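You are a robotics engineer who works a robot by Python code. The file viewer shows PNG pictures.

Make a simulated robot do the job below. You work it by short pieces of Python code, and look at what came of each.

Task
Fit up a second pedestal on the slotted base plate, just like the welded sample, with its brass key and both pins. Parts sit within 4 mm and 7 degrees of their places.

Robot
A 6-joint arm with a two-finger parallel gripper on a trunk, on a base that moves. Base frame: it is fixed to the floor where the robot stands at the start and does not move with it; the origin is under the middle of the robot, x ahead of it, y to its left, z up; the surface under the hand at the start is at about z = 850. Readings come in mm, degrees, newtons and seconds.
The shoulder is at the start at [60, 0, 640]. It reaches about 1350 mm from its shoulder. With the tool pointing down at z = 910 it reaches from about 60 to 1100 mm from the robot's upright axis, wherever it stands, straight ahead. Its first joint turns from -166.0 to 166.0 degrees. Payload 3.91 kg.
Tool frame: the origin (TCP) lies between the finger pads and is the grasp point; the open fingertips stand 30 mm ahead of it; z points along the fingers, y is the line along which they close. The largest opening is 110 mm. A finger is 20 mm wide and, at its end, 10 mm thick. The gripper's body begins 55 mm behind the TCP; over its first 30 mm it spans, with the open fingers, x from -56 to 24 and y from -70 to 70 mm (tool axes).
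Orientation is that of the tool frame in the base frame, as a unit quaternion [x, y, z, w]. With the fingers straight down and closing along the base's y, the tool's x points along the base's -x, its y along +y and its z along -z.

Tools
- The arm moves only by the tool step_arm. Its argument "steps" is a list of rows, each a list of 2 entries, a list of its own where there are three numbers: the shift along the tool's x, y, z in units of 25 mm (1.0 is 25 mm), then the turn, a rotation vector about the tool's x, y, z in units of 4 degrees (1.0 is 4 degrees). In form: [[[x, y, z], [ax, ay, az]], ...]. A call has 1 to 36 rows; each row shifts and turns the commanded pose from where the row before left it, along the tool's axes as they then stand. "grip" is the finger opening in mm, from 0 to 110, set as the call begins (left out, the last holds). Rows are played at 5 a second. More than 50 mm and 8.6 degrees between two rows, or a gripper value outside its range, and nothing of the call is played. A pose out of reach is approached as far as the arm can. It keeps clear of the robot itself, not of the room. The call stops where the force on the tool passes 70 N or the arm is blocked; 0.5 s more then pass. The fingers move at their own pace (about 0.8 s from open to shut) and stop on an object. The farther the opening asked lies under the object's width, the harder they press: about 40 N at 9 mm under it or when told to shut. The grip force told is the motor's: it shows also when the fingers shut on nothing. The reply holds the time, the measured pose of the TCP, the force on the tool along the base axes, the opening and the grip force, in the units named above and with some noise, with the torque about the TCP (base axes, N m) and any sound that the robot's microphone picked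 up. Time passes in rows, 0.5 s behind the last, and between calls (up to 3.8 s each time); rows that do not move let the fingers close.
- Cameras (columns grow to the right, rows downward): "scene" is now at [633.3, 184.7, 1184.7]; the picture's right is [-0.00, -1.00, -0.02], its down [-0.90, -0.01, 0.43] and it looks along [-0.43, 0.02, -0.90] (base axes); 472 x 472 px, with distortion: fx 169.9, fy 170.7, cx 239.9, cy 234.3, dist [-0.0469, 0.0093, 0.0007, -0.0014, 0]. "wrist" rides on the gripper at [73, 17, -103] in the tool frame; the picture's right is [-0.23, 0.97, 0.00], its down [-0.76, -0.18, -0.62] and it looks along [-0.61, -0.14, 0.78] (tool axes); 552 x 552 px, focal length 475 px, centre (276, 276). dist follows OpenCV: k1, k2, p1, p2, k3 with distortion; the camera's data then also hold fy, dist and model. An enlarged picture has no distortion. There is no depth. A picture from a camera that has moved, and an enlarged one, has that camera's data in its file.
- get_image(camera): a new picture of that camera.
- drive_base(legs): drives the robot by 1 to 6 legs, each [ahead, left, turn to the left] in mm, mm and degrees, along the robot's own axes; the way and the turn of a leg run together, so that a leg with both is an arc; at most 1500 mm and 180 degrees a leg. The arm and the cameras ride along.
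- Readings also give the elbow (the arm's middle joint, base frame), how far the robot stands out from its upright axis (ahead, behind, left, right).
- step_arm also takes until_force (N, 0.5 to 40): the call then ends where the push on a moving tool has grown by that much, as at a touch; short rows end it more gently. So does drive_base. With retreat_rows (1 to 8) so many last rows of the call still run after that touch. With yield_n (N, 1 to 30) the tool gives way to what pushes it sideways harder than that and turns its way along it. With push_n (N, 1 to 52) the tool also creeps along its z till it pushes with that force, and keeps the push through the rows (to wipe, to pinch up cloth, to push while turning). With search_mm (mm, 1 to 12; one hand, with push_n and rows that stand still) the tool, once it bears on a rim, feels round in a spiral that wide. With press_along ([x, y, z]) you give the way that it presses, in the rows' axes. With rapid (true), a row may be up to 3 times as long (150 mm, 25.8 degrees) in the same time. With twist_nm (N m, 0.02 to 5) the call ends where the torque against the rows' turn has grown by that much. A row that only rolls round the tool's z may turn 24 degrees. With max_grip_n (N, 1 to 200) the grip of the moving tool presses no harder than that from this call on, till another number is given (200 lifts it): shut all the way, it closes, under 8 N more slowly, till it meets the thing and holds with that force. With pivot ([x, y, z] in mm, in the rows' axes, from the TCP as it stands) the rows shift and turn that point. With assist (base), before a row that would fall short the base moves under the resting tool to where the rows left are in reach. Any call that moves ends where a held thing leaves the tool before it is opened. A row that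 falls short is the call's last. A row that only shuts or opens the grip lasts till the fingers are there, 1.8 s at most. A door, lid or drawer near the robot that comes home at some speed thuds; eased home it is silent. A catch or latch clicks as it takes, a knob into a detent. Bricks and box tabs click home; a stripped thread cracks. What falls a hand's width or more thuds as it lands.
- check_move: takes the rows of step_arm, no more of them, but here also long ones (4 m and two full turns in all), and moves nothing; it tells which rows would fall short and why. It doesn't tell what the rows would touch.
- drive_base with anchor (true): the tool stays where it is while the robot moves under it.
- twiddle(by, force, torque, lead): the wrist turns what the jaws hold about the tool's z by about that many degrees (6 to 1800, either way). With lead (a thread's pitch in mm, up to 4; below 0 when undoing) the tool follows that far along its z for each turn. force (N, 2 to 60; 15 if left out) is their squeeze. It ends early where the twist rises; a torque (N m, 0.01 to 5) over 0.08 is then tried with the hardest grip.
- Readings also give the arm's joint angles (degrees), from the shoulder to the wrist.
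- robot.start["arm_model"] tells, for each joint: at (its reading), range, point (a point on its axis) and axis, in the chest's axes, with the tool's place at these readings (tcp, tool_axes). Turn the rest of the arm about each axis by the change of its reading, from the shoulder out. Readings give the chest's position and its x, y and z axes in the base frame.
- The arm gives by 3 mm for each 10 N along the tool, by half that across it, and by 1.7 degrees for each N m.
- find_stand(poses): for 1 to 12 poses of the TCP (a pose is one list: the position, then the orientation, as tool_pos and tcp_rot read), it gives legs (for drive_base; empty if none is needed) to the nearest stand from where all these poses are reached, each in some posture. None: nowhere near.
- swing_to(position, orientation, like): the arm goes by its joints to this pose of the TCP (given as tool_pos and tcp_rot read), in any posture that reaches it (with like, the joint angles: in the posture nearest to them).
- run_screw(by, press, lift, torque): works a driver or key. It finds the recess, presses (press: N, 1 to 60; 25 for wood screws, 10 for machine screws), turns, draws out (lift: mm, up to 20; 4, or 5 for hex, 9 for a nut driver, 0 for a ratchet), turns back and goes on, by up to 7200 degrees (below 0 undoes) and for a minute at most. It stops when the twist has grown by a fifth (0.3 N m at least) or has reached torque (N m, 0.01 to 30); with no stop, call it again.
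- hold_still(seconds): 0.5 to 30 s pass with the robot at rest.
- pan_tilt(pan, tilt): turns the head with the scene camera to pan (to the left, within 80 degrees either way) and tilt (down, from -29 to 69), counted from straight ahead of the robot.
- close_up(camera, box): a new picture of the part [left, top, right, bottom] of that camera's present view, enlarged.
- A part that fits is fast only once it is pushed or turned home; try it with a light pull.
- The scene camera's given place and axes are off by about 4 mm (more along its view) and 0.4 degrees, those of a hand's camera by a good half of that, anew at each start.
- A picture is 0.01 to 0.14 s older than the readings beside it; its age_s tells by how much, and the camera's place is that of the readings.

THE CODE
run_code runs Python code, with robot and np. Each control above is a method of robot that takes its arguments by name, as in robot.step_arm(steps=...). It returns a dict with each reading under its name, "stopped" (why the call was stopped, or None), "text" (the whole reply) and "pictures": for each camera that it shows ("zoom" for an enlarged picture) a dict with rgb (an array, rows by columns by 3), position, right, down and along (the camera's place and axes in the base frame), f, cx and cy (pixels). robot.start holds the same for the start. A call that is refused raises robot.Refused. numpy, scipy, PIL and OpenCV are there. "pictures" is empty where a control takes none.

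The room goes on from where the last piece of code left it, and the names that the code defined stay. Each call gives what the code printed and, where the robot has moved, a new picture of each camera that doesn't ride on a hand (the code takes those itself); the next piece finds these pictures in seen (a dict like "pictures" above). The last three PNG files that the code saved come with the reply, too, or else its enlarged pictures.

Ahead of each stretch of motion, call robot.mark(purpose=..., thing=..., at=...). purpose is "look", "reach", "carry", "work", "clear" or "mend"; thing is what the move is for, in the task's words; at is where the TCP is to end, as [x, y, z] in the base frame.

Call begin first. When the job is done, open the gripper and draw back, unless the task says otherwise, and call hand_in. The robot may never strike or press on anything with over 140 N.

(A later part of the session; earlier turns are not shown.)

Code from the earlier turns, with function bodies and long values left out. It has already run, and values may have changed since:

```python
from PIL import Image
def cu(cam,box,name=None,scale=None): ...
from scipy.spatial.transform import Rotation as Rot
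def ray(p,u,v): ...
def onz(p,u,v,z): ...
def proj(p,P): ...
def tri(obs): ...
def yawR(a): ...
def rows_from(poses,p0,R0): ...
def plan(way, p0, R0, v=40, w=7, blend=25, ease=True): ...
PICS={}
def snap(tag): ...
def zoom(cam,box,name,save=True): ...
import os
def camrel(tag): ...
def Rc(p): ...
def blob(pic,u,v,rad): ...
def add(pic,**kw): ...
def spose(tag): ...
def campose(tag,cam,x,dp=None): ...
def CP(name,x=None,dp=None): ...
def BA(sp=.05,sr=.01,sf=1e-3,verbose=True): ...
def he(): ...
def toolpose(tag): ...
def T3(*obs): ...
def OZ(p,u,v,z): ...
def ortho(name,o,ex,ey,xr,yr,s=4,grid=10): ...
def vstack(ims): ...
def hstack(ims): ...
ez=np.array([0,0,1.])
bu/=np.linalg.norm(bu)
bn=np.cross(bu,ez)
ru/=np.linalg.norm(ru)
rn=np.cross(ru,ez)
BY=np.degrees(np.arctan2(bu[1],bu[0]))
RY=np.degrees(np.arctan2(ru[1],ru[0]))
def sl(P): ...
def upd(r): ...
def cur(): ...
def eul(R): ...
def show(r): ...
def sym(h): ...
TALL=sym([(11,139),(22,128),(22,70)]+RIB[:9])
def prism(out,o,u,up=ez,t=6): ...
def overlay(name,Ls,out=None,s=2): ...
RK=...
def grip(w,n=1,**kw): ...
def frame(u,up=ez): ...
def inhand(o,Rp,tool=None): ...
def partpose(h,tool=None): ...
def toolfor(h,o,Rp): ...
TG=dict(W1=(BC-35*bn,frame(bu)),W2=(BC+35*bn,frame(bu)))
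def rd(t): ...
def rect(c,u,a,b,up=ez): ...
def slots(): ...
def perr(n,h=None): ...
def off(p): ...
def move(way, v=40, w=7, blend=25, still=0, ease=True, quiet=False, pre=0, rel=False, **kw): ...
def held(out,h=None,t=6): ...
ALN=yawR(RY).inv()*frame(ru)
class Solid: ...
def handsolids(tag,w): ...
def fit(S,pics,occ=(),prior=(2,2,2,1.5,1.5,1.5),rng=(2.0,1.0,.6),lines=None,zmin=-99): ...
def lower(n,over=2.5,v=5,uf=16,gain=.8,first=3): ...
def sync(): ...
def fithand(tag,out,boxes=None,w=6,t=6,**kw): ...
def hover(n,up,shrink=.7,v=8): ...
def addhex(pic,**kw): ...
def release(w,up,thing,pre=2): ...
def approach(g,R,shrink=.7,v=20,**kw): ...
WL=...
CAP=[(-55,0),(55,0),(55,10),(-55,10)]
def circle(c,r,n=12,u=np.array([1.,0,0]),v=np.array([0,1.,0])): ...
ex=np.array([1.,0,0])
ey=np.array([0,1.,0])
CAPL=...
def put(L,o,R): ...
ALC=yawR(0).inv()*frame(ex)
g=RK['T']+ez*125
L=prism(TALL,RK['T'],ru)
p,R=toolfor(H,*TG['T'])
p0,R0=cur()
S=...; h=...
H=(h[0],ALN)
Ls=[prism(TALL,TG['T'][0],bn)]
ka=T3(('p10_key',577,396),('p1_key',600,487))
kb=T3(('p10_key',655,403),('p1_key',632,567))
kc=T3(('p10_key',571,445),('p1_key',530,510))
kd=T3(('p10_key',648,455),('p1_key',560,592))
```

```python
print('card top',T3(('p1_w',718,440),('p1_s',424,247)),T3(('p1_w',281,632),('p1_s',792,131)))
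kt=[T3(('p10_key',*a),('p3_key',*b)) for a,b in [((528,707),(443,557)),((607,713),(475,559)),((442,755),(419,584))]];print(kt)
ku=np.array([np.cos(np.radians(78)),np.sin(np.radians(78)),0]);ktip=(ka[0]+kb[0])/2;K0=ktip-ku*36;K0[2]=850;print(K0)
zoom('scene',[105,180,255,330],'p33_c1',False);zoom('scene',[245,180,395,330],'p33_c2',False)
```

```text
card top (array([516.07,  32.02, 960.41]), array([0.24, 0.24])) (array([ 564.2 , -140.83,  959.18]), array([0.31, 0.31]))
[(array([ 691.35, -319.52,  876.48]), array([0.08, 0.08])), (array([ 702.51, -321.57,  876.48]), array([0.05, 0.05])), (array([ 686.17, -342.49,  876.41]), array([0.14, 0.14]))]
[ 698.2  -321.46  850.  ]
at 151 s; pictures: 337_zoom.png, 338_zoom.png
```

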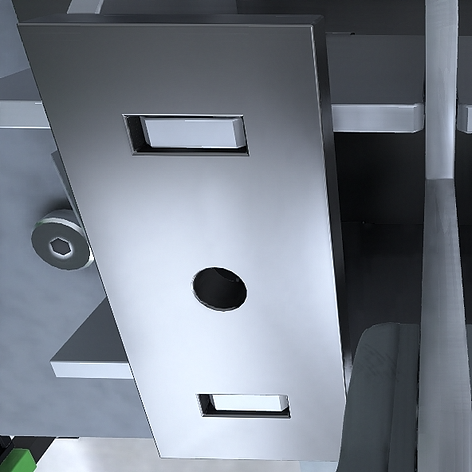

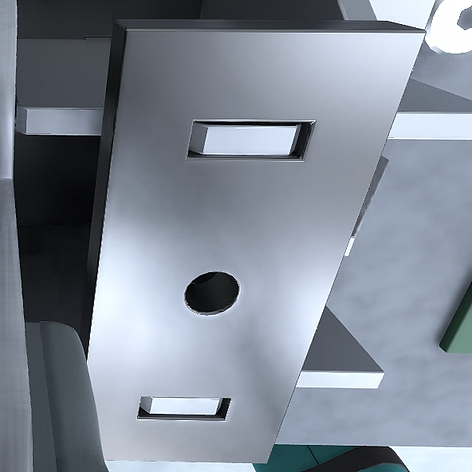

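```python
r=release(26,58,'tall middle rib')
snap('p34');zoom('scene',[150,150,340,340],'p34_a',False);zoom('wrist',[130,0,430,300],'p34_b',False)
KY=77;ku=np.array([np.cos(np.radians(KY)),np.sin(np.radians(KY)),0]);K0=np.array([697.1,-320.7,850])
KEY=[(-24,0),(30,0),(36,2.7),(36,7.3),(30,10),(0,10),(0,26),(-24,26)]
g=K0-ku*14+ez*36
robot.mark(purpose='reach',thing='brass key',at=g.round(1).tolist())
c=cur()[0];m=c+(g-c)*.72;m[2]=1040
r=move([(m,yawR(55)),(g+ez*48,yawR(KY))],v=42,blend=70,still=2,grip=32)
snap('p35');zoom('scene',[195,200,295,300],'p35_a',False);zoom('wrist',[190,130,370,310],'p35_b',False)
SK=fit(Solid(KEY,K0,frame(ku),12),['p35_a','p35_b'],handsolids('p35',32),rng=(3,1.5,.7))
overlay('p35_a',[SK.lines()]);overlay('p35_b',[SK.lines()]);os.remove('wrist.png')
```

```text
t 154.4 pos [ 393.75  265.27 1046.35] yaw,ry,rx [-1.01  0.2   0.03] read [393.7, 264.0, 1046.1] F [-0.5, 0.7, 0.0] M [-0.01, 0.0, 0.03] w 25.9 g 0.2 stop None
    err [ 1.06 -0.34 -1.03] [0.03 0.2  0.06]
    act-aim [ 1.24 -1.39  1.67]
t 159.4 pos [ 695.88 -332.79  932.09] yaw,ry,rx [77.05  0.24  0.16] read [697.1, -333.7, 931.1] F [0.11, -0.22, 0.0] M [-0.01, 0.02, 0.01] w 31.8 g 0.1 stop None
    err [ 1.93  1.55 -1.91] [0.16 0.24 0.05]
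    act-aim [-0.9   0.52  0.04]
    fit [-1.   -0.45 -0.4   0.2  -0.22 -0.31] sd [0.05 0.1  0.08 0.3  0.16 0.15] n 241 med 0.64
at 159 s; pictures: scene, scene.png, p35_a.png, p35_b.png
```

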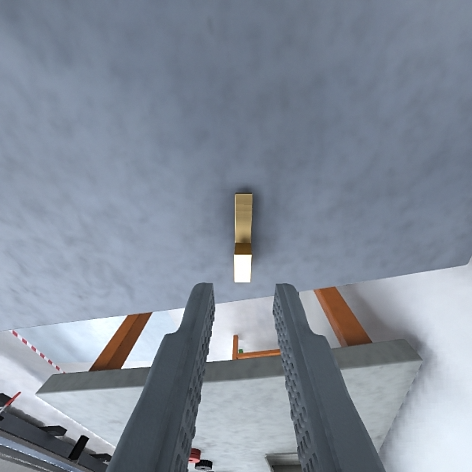

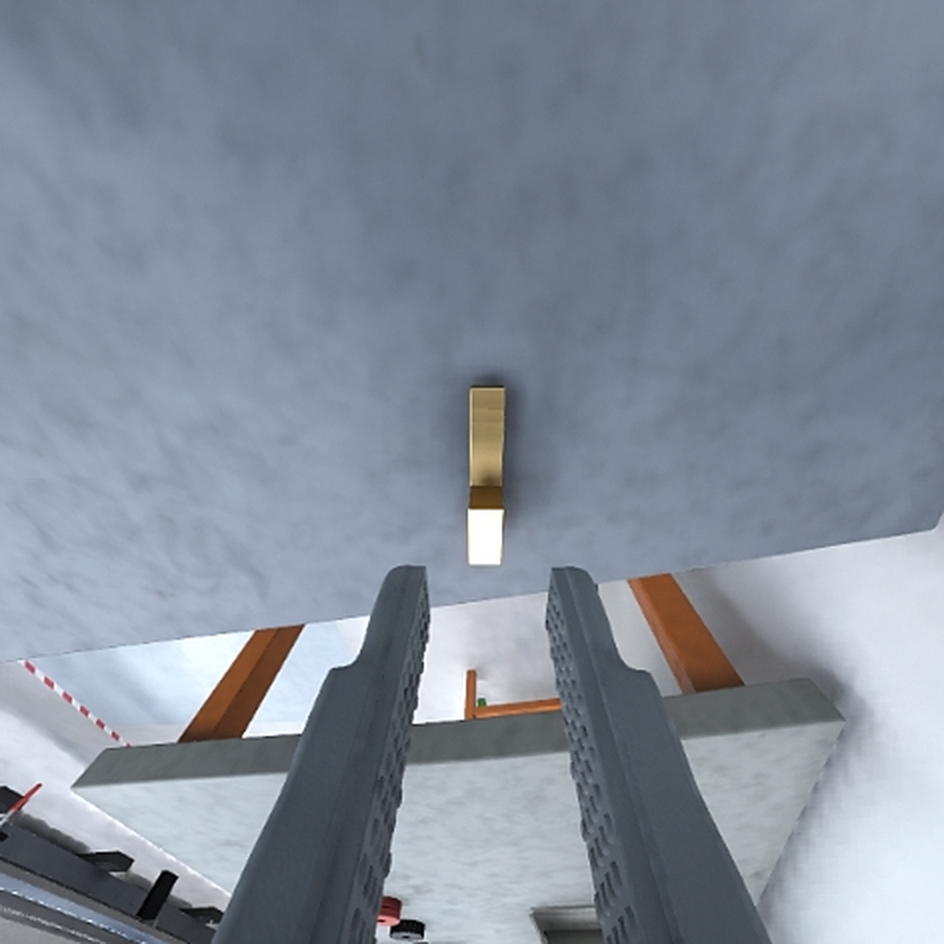

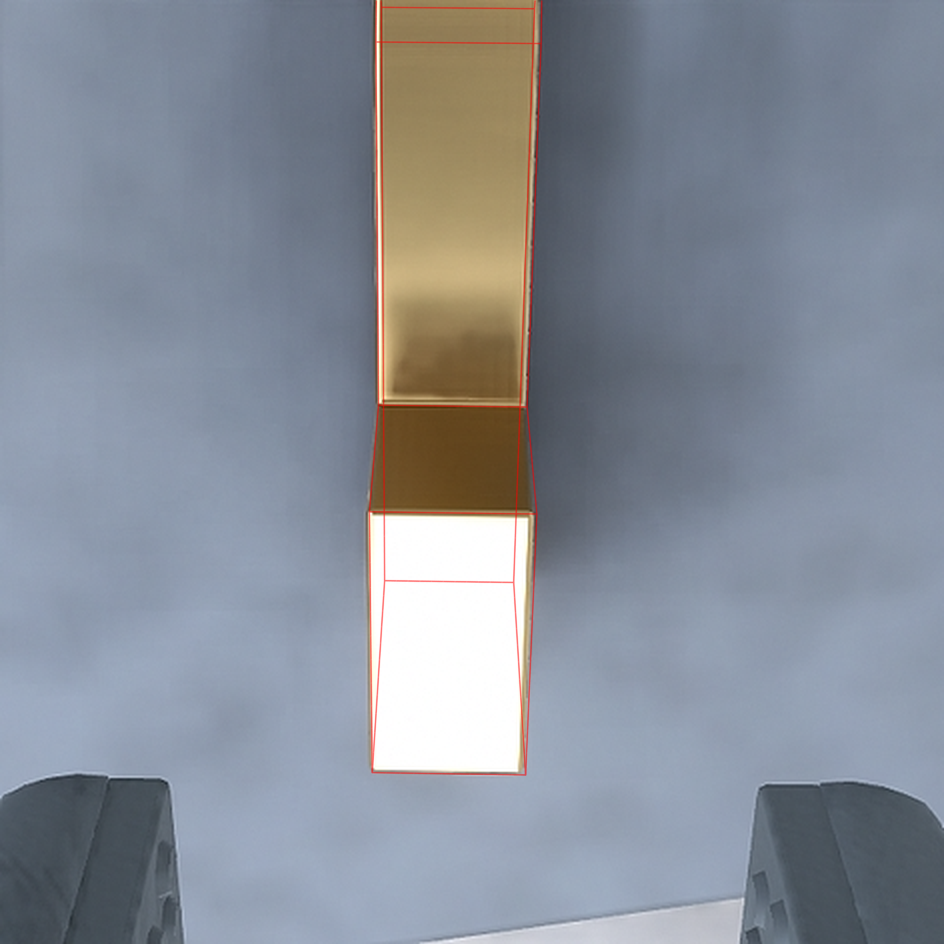

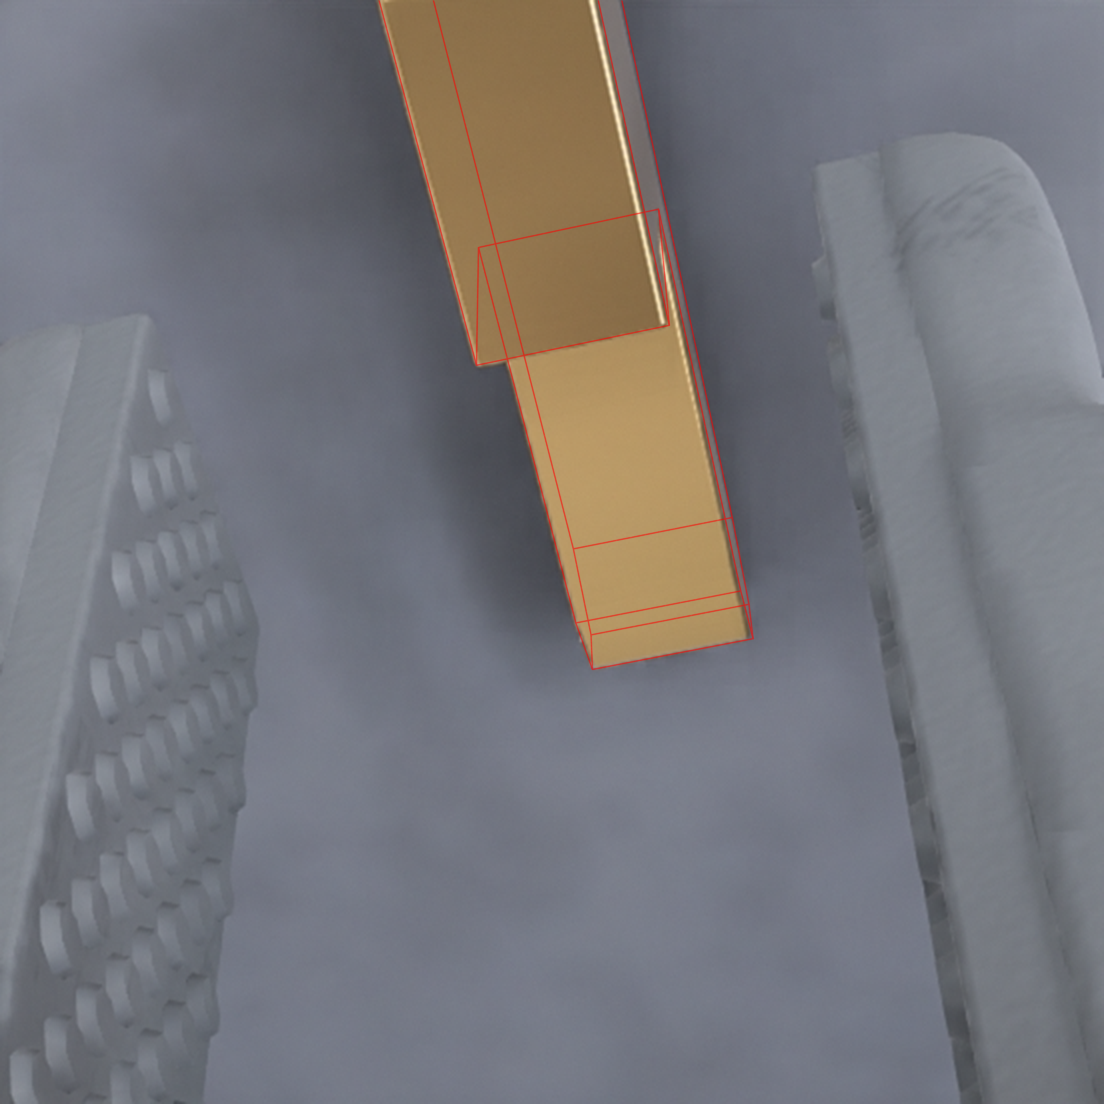

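```python
KY=76.75;ku=np.array([np.cos(np.radians(KY)),np.sin(np.radians(KY)),0]);K0=SK.o.copy();K0[2]=849.8
g=K0-ku*14+ez*37
e=approach(g,yawR(KY),shrink=1.2)
ST_=fit(Solid(TALL,*TG['T']),['p34_a'],handsolids('p34',26),zmin=69,prior=(1,1,.1,1,.1,1))
if abs(e[0])<2.8 and abs(e[1])<2.5:
    r=grip(0)
    H=inhand(K0,frame(ku));print(H[0]);H=(H[0]*[1,0,1],ALC)
    TG['K']=(ST_.o+ST_.R.apply([0,-3,80.5]),frame(bu));print(TG['K'][0])
    p,R=toolfor(H,*TG['K']);p0,R0=cur();print(p,eul(R));sync()
    robot.mark(purpose='carry',thing='brass key',at=p.round(1).tolist())
    q=p-bu*52+ez*12
    a=p0+(q-p0)*.15;a[2]=1040;b=p0+(q-p0)*.86;b[2]=1040
    r=move([(p0+ez*40,yawR(KY)),(a,yawR(KY+2)),(b,R),(q,R)],v=40,blend=50,still=2);perr('K')
    snap('p36');KB=[('scene',[195,185,305,335])]
    h,S=fithand('p36',KEY,KB+[('wrist',[190,110,370,290])],w=12,t=12);print(h[0],H[0])
    HOLE=lambda T:put(prism([(-6.7,79.7),(6.7,79.7),(6.7,91.2),(-6.7,91.2)],np.zeros(3),ex),T.o,T.R)
    Ls=[S.lines(),ST_.lines()+HOLE(ST_)];overlay('p36_w',Ls,'wrist.png');overlay('p36_s',Ls,'scene.png');overlay('p36_h1',Ls)
```

```text
t 160.7 pos [ 693.8  -334.99  887.49] yaw,ry,rx [77.06  0.22  0.16] read [693.9, -334.8, 887.6] F [-0.2, -0.1, 0.2] M [0.02, 0.03, -0.04] w 31.8 g 0.0 stop None
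    err [-0.98 -0.59  0.69] [0.16 0.22 0.31]
    act-aim [-1.89 -0.06  0.73]
    off in tool axes [-0.33  0.39 -0.69]
    fit [ 0.07  0.51 -1.3   0.03 -0.42  0.19] sd [0.35 0.2  0.33 0.09 0.22 0.13] n 167 med 0.36
t 161.2 pos [ 693.55 -334.62  887.04] yaw,ry,rx [77.06 -0.18  0.11] read [693.6, -334.4, 887.2] F [0.09, 0.2, 0.07] M [0.02, 0.0, 0.05] w 11.2 g 39.8 stop None
    err [-1.22 -0.22  0.24] [ 0.11 -0.18  0.31]
[-13.27  -0.68  37.28]
[393.95 262.95 939.1 ]
[393.71 249.68 976.38] [88.93  0.   -0.  ]
t 166.6 pos [391.63 196.88 990.94] yaw,ry,rx [88.95 -0.2   0.15] read [392.4, 197.9, 990.4] F [-0.03, 0.4, -1.01] M [-0.01, -0.02, -0.01] w 11.2 g 40.4 stop None
    err [-1.11 -0.82  2.56] [ 0.15 -0.2   0.02]
    act-aim [-4.2  -2.11  4.66]
    part off (along,across,up) [-52.74   0.97  14.59] [-0.19 -0.15  0.02]
    fit [ 0.31  0.09  0.11 -0.2   0.43 -0.26] sd [0.08 0.09 0.07 0.29 0.18 0.12] n 162 med 0.32
[-13.58   0.09  37.17] [-13.27  -0.    37.28]
at 167 s; pictures: scene, wrist.png, scene.png, p36_h1.png
```

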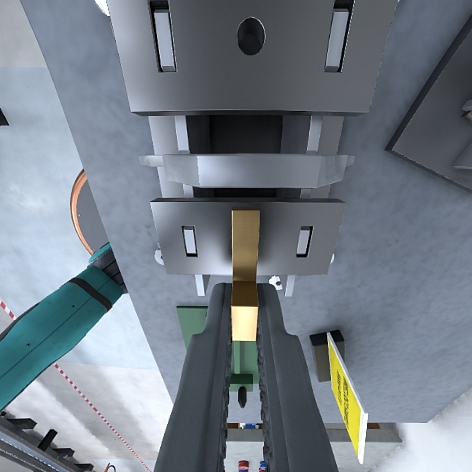

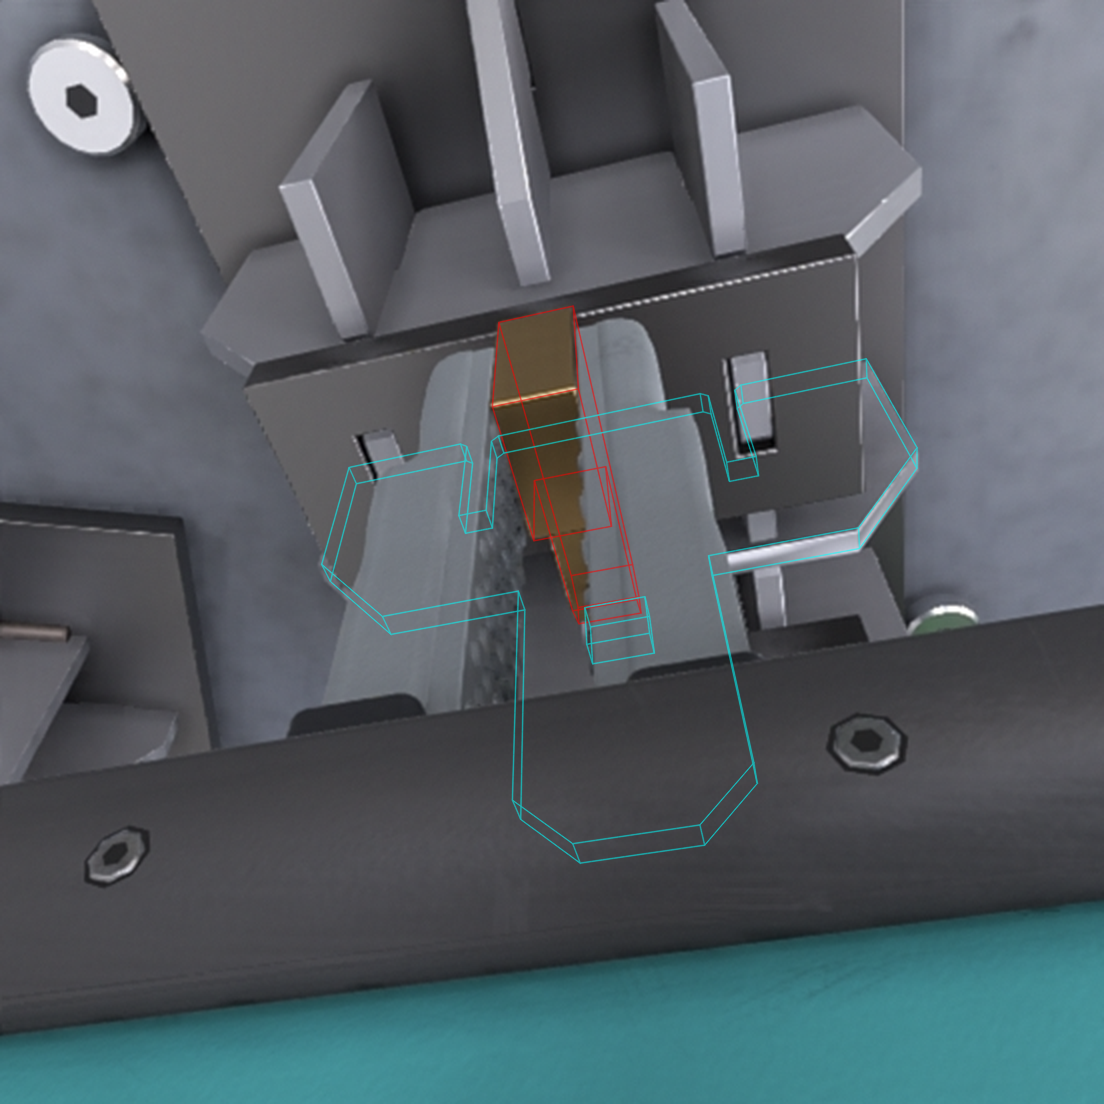

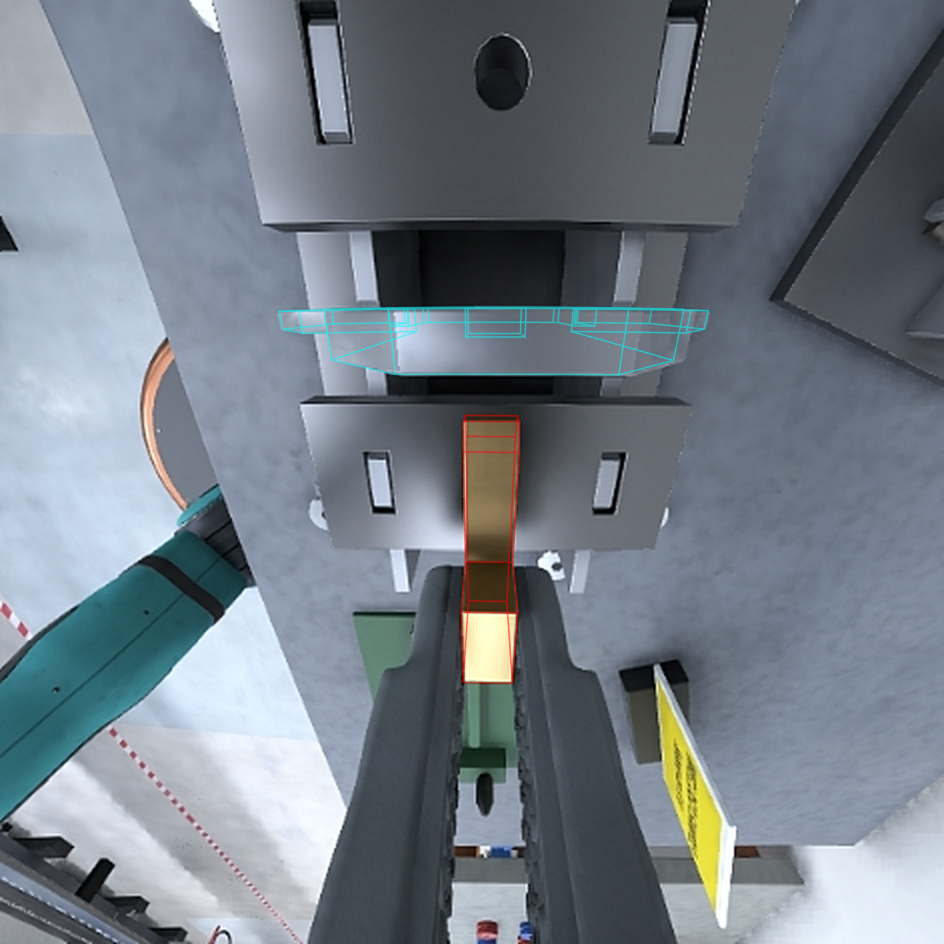

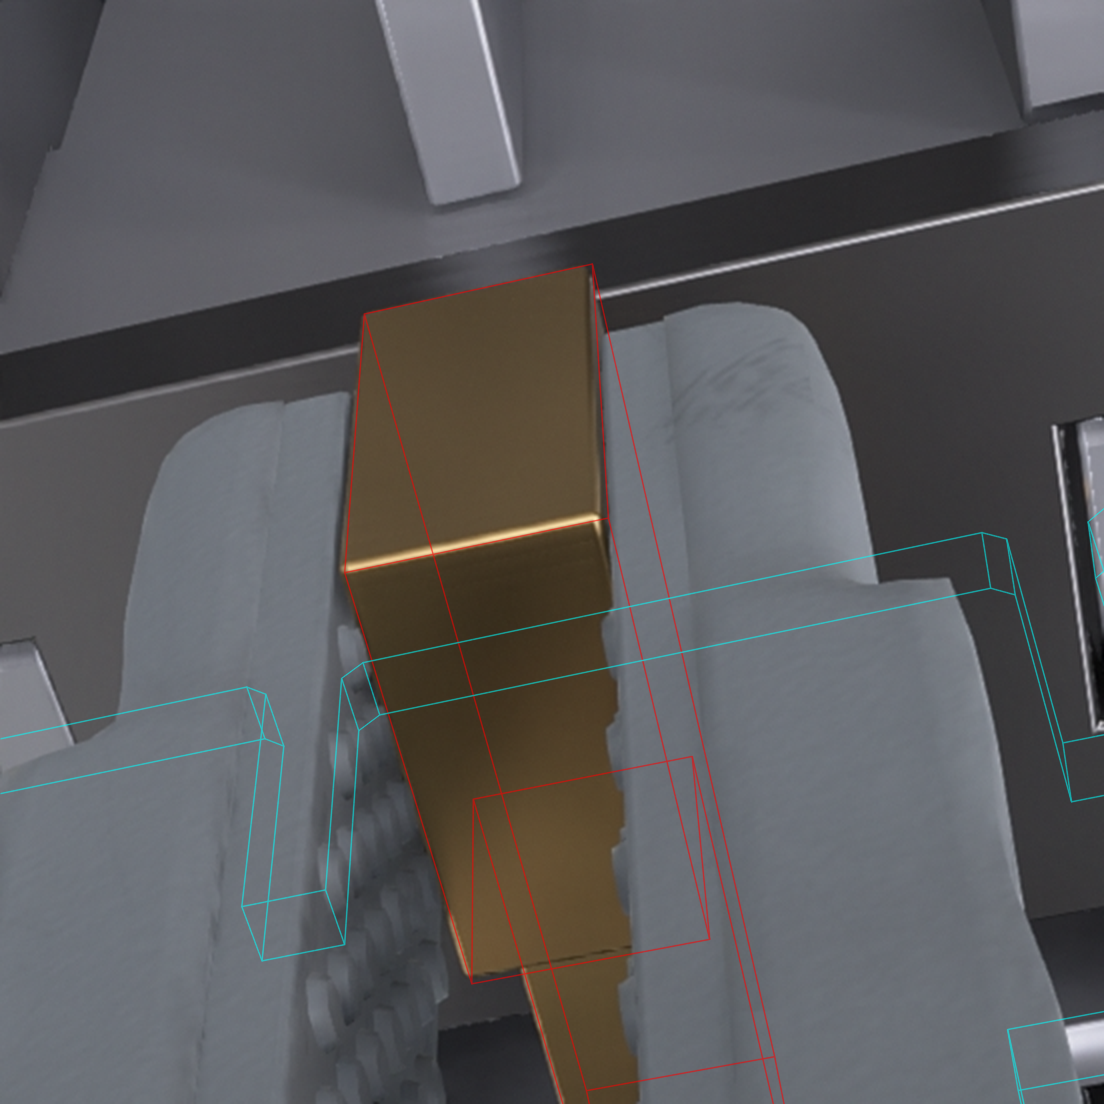

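```python
zoom('scene',[125,50,365,290],'p36_r',False);zoom('wrist',[330,150,480,300],'p36_r2',False)
ST_=fit(Solid(TALL,*TG['T']),['p36_r','p36_r2'],handsolids('p36',12)+[Solid(CAP,*TG[n],50) for n in['C1','C2']],zmin=44,prior=(1,1,.02,1,.02,1))
overlay('p36_r',[ST_.lines(),S.lines()])
hstack([ortho('p3_tall',RK['T']-rn*3,ru,ez,(-26,26),(64,144),10,5),ortho('p4_s',RK['T']-rn*3,ru,ez,(-26,26),(64,144),10,5)]).save('a.png')
SCP={}
for n,pp in dict(C1=['p32_c1','p33_c1'],C2=['p32_c2','p33_c2']).items():
    SCP[n]=fit(Solid(CAP,*TG[n],50),pp+['p36_r'],handsolids('p33',6)+handsolids('p36',12)+[ST_,S],lines=CAPL,zmin=5);print(n,SCP[n].o+SCP[n].R.apply([0,0,10]))
```

```text
fit [ 0.26  0.36 -0.38 -0.03 -0.19  0.16] sd [0.07 0.07 0.07 0.04 0.05 0.04] n 287 med 0.43
    fit [-0.18  0.32  0.08 -0.97  0.05  0.02] sd [0.07 0.08 0.12 0.23 0.13 0.07] n 238 med 0.61
C1 [395.3  312.01 939.77]
    fit [ 0.05  0.37 -0.35  0.32  0.27 -0.26] sd [0.1  0.1  0.14 0.25 0.11 0.08] n 177 med 0.53
C2 [393.55 219.84 939.35]
at 167 s; pictures: p36_r.png, a.png
```

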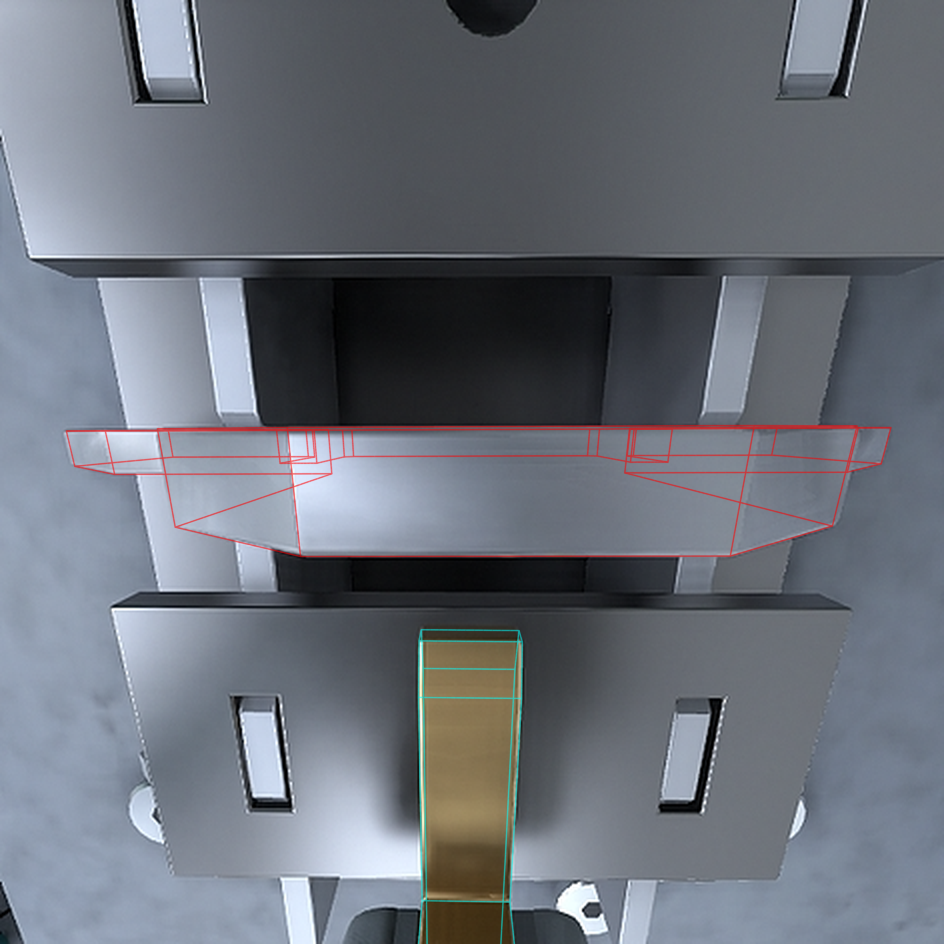

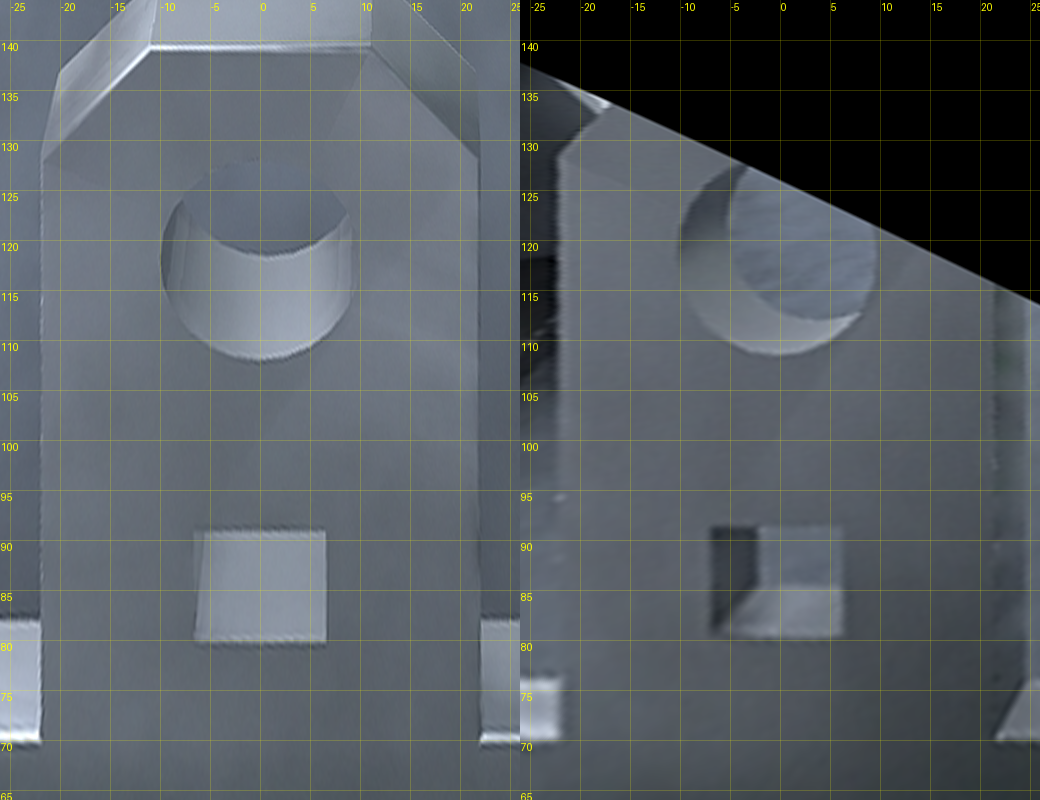

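```python
H=(h[0],ALC*Rot.from_euler('z',-.15,degrees=True))
k0=ST_.o+ST_.R.apply([0,-3,80.6]);TG['K']=(k0,frame(bu));print(k0)
def tiperr():
    o,Rp=partpose(H);e=frame(bu).inv().apply(o+Rp.apply([36,0,0])-k0);print('    tip (along,across,up)',e);return e
e=tiperr();d=frame(bu).apply([-5-e[0],-e[1]*.55,.6-e[2]])
r=move([(cur()[0]+d,R)],v=8,rel=True);e=tiperr()
```

```text
[394.45 262.88 940.12]
    tip (along,across,up) [-16.37   1.47  13.78]
t 167.9 pos [391.12 207.06 977.06] yaw,ry,rx [88.93 -0.2   0.13] read [392.1, 206.2, 977.4] F [0.4, -1.0, 2.6] M [0.0, 0.03, 0.0] w 11.2 g 39.3 stop None
    err [-1.54 -1.16 -0.7 ] [ 0.13 -0.2  -0.  ]
    act-aim [-5.74 -3.28  3.96]
    tip (along,across,up) [-6.21  2.16 -0.11]
at 168 s; pictures: scene
```

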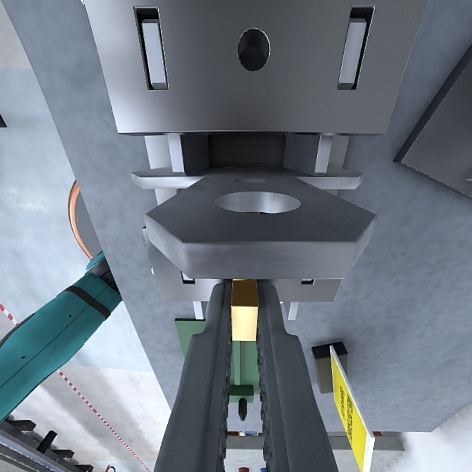

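```python
d=frame(bu).apply([3,-e[1]*.75,.7])
r=move([(cur()[0]+d,R)],v=8,rel=True);e=tiperr()
if abs(e[1])<.6:
    robot.mark(purpose='work',thing='brass key',at=toolfor(H,*TG['K'])[0].round(1).tolist())
    d=frame(bu).apply([9-e[0],-e[1]*.4,0])
    r=move([(cur()[0]+d,R)],v=2,ease=False,rel=True,until_force=5);e=tiperr()
```

```text
t 168.7 pos [393.62 210.36 977.07] yaw,ry,rx [88.97  0.01  0.12] read [393.6, 210.4, 975.2] F [-0.5, -0.3, 3.4] M [0.02, 0.03, 0.04] w 11.2 g 40.1 stop None
    err [ 0.83  0.33 -0.69] [0.12 0.01 0.04]
    act-aim [-4.91 -2.95  3.27]
    tip (along,across,up) [-2.87 -0.11 -0.11]
t 169.7 pos [393.75 211.56 977.06] yaw,ry,rx [88.96 -0.06  0.13] read [393.5, 210.6, 976.2] F [0.6, -0.8, 1.2] M [-0.01, -0.01, -0.04] w 11.2 g 39.7 stop stopped in row 3: the force on the tool changed by as much as was asked; the commanded pose now lies on the row's line, as far along as the tool got
    err [ -0.05 -10.66  -0.01] [ 0.13 -0.06  0.03]
    ["stopped in row 3: the force on the tool changed by as much as was asked; the commanded pose now lies on the row's line, as far along as the tool got"]
    act-aim [ -4.95 -13.61   3.26]
    tip (along,across,up) [-1.66 -0.28 -0.12]
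at 170 s; pictures: scene
```

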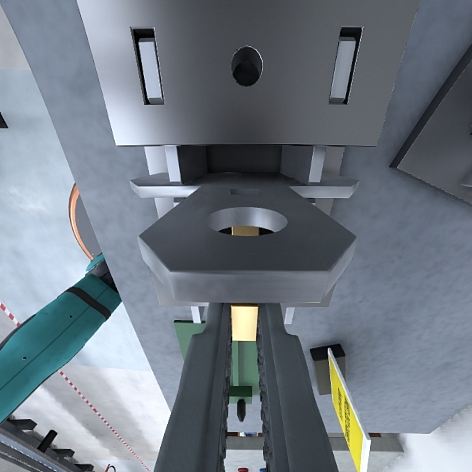

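```python
snap('p37');zoom('scene',[200,165,295,260],'p37_a',False);zoom('wrist',[230,220,370,360],'p37_b',False)
Ls=[held(KEY,t=12),HOLE(ST_)+ST_.lines()];overlay('p37_a',Ls);overlay('p37_b',Ls);overlay('p37_s',Ls,'scene.png');os.remove('wrist.png')
```

```text
at 170 s; pictures: p37_a.png, p37_b.png, scene.png
```

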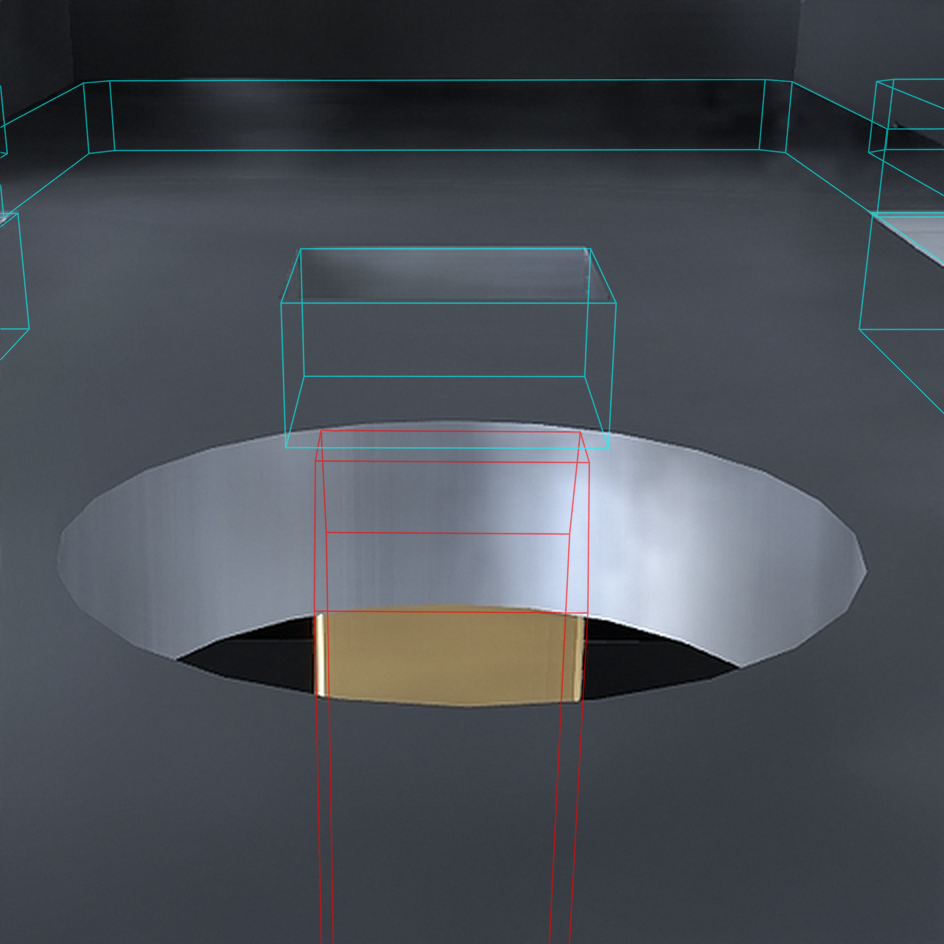

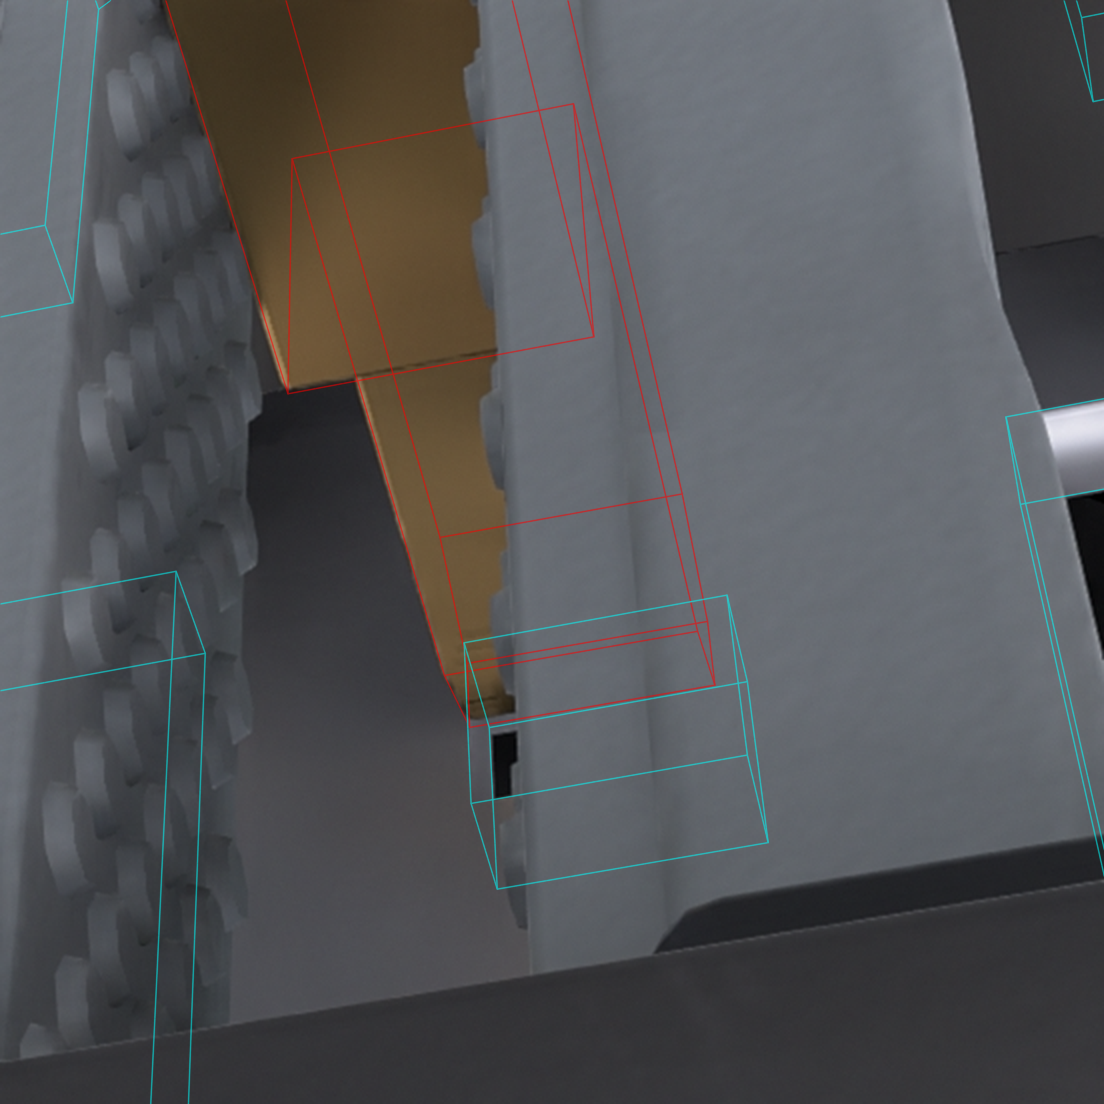

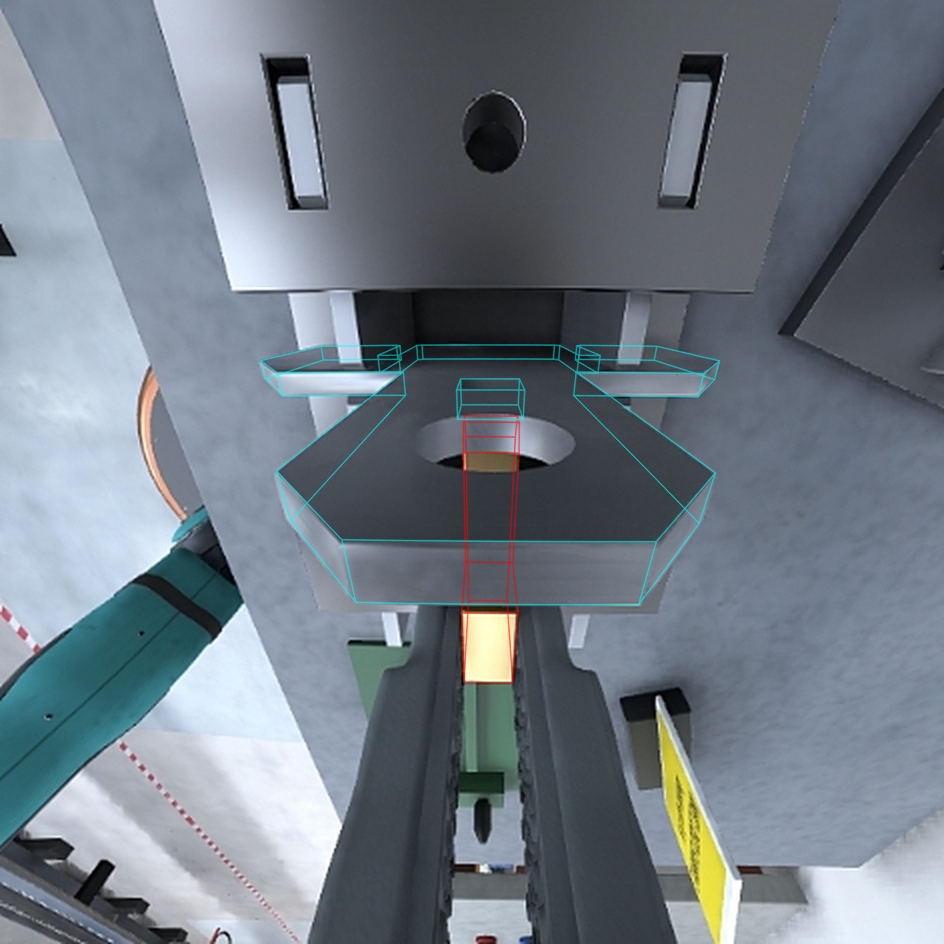

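```python
c=cur()[0]
r=move([(c+bu*1.5+ez*.6,R),(c+bu*38+ez*.6,R)],v=2.2,blend=.1,ease=False,rel=True,until_force=10,still=2);e=tiperr();perr('K')
snap('p38')
```

```text
t 173.9 pos [394.47 249.2  977.58] yaw,ry,rx [88.96 -0.08  0.03] read [394.9, 249.0, 977.4] F [-0.49, -2.06, -0.56] M [-0.03, 0.01, 0.0] w 11.2 g 40.5 stop None
    err [ 0.01 -0.36 -0.07] [ 0.03 -0.08  0.03]
    act-aim [-3.09 -1.66  2.02]
    tip (along,across,up) [35.91 -0.31  0.32]
    part off (along,across,up) [-0.09 -0.23  0.3 ] [-0.08 -0.03 -0.12]
at 174 s; pictures: scene, scene.png, wrist.png
```

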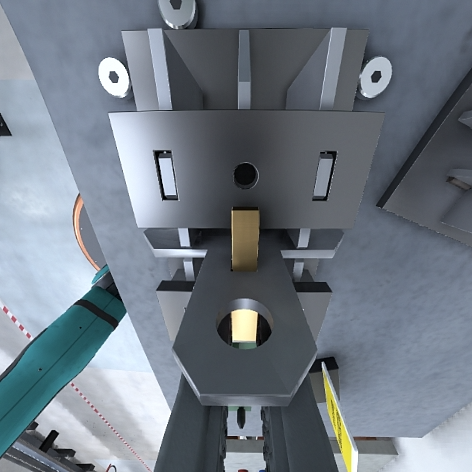

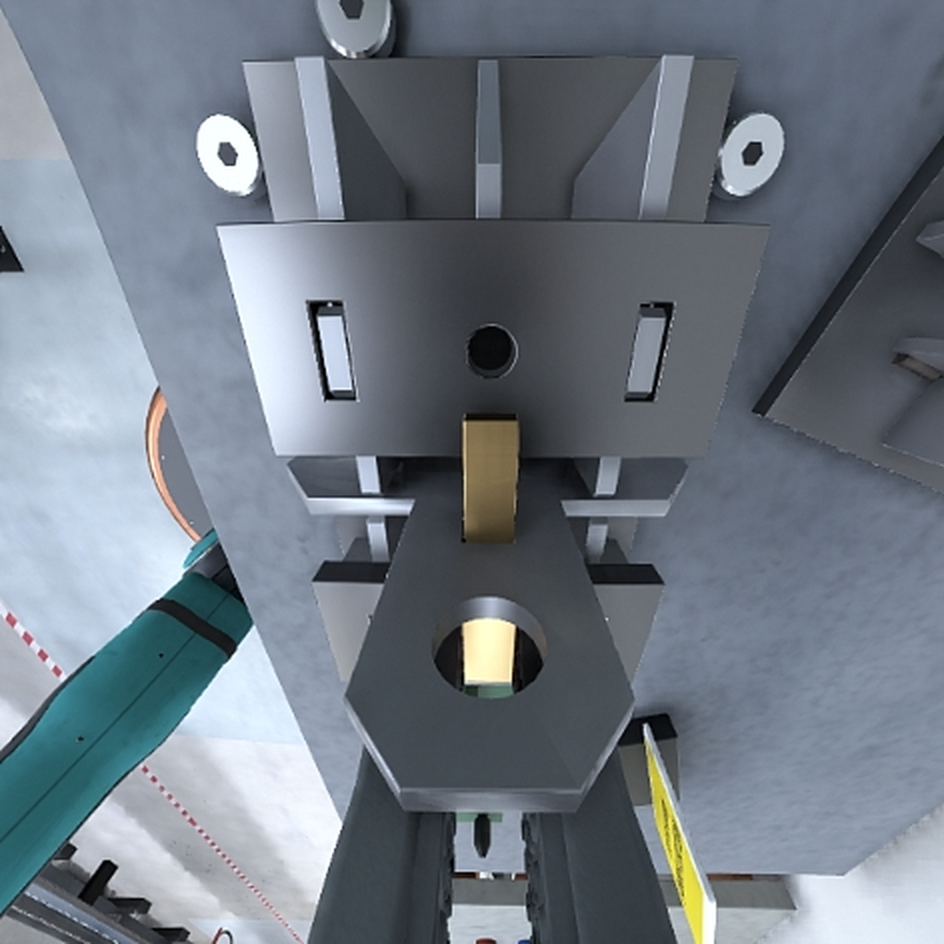

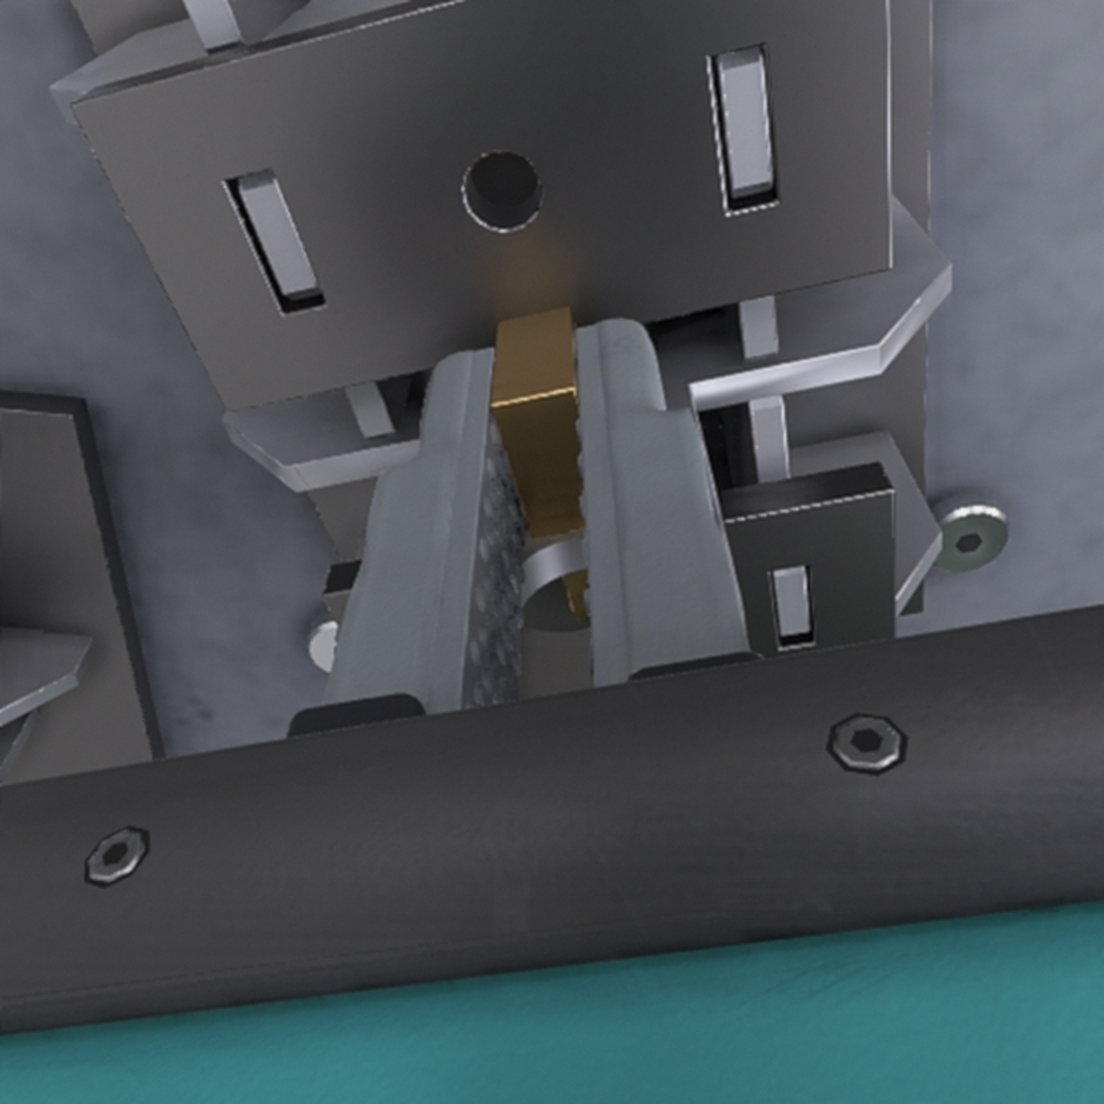

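```python
zoom('scene',[205,135,285,215],'p38_a',False);zoom('wrist',[205,50,300,145],'p38_b',False)
print('holes',OZ('p38_s',491,350.5,939.7),OZ('p38_w',502,191,939.7))
c=cur()[0];t=c+ez*40-bu*22
robot.mark(purpose='clear',thing='brass key',at=t.round(1).tolist())
r=move([(c-bu*5+ez*6,R),(t,R)],v=25,blend=5,pre=2,grip=32,rel=True);sync()
P1=T3(('p28_pins',601,403),('p1_tr',839,452),('p0_tr',878,436))[0];P2=OZ('p1_tr',787,666,P1[2]);print(P1,P2,'block',T3(('p28_pins',255,35),('p1_tr',749,336),('p0_tr',771,310)))
g=P1+ez*8
robot.mark(purpose='reach',thing='first pin',at=g.round(1).tolist())
r=move([(g+ez*85+ey*40,yawR(BY)),(g+ez*38,yawR(BY))],v=40,blend=40,still=1,grip=36)
snap('p39')
def pinl(o,R=Rot.identity()): return put(circle(np.zeros(3),8,16)+circle(ez*17,8,16)+circle(ez*25,3.2,12),o,R)
Ls=[pinl(P1-ez*25),pinl(P2-ez*25)];overlay('p39_w',Ls,'wrist.png');overlay('p39_s',Ls,'scene.png');overlay('p28_pins',Ls)
```

```text
holes [395.66 312.52 939.7 ] [394.06 219.58 939.7 ]
t 175.8 pos [ 394.06  228.22 1015.83] yaw,ry,rx [88.98 -0.02  0.07] read [394.6, 228.0, 1015.8] F [0.4, -0.1, 0.2] M [0.02, 0.0, -0.03] w 32.1 g 0.1 stop None
    err [-0.01  1.02 -1.75] [ 0.07 -0.02  0.05]
    act-aim [-3.09 -0.64  0.28]
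[ 387.17 -129.36  901.3 ] [ 327.5  -128.16  901.3 ] block (array([ 407.23, -114.34,  873.13]), array([0.12, 0.01, 0.11]))
t 178.7 pos [ 389.5  -129.83  949.34] yaw,ry,rx [88.98  0.06  0.14] read [389.6, -130.6, 948.6] F [-0.7, -0.4, 0.3] M [0.0, 0.0, 0.0] w 36.1 g 0.0 stop None
    err [ 2.34 -0.47  2.04] [0.14 0.06 0.05]
    act-aim [-0.66 -1.66  4.08]
at 179 s; pictures: scene, wrist.png, scene.png, p28_pins.png
```

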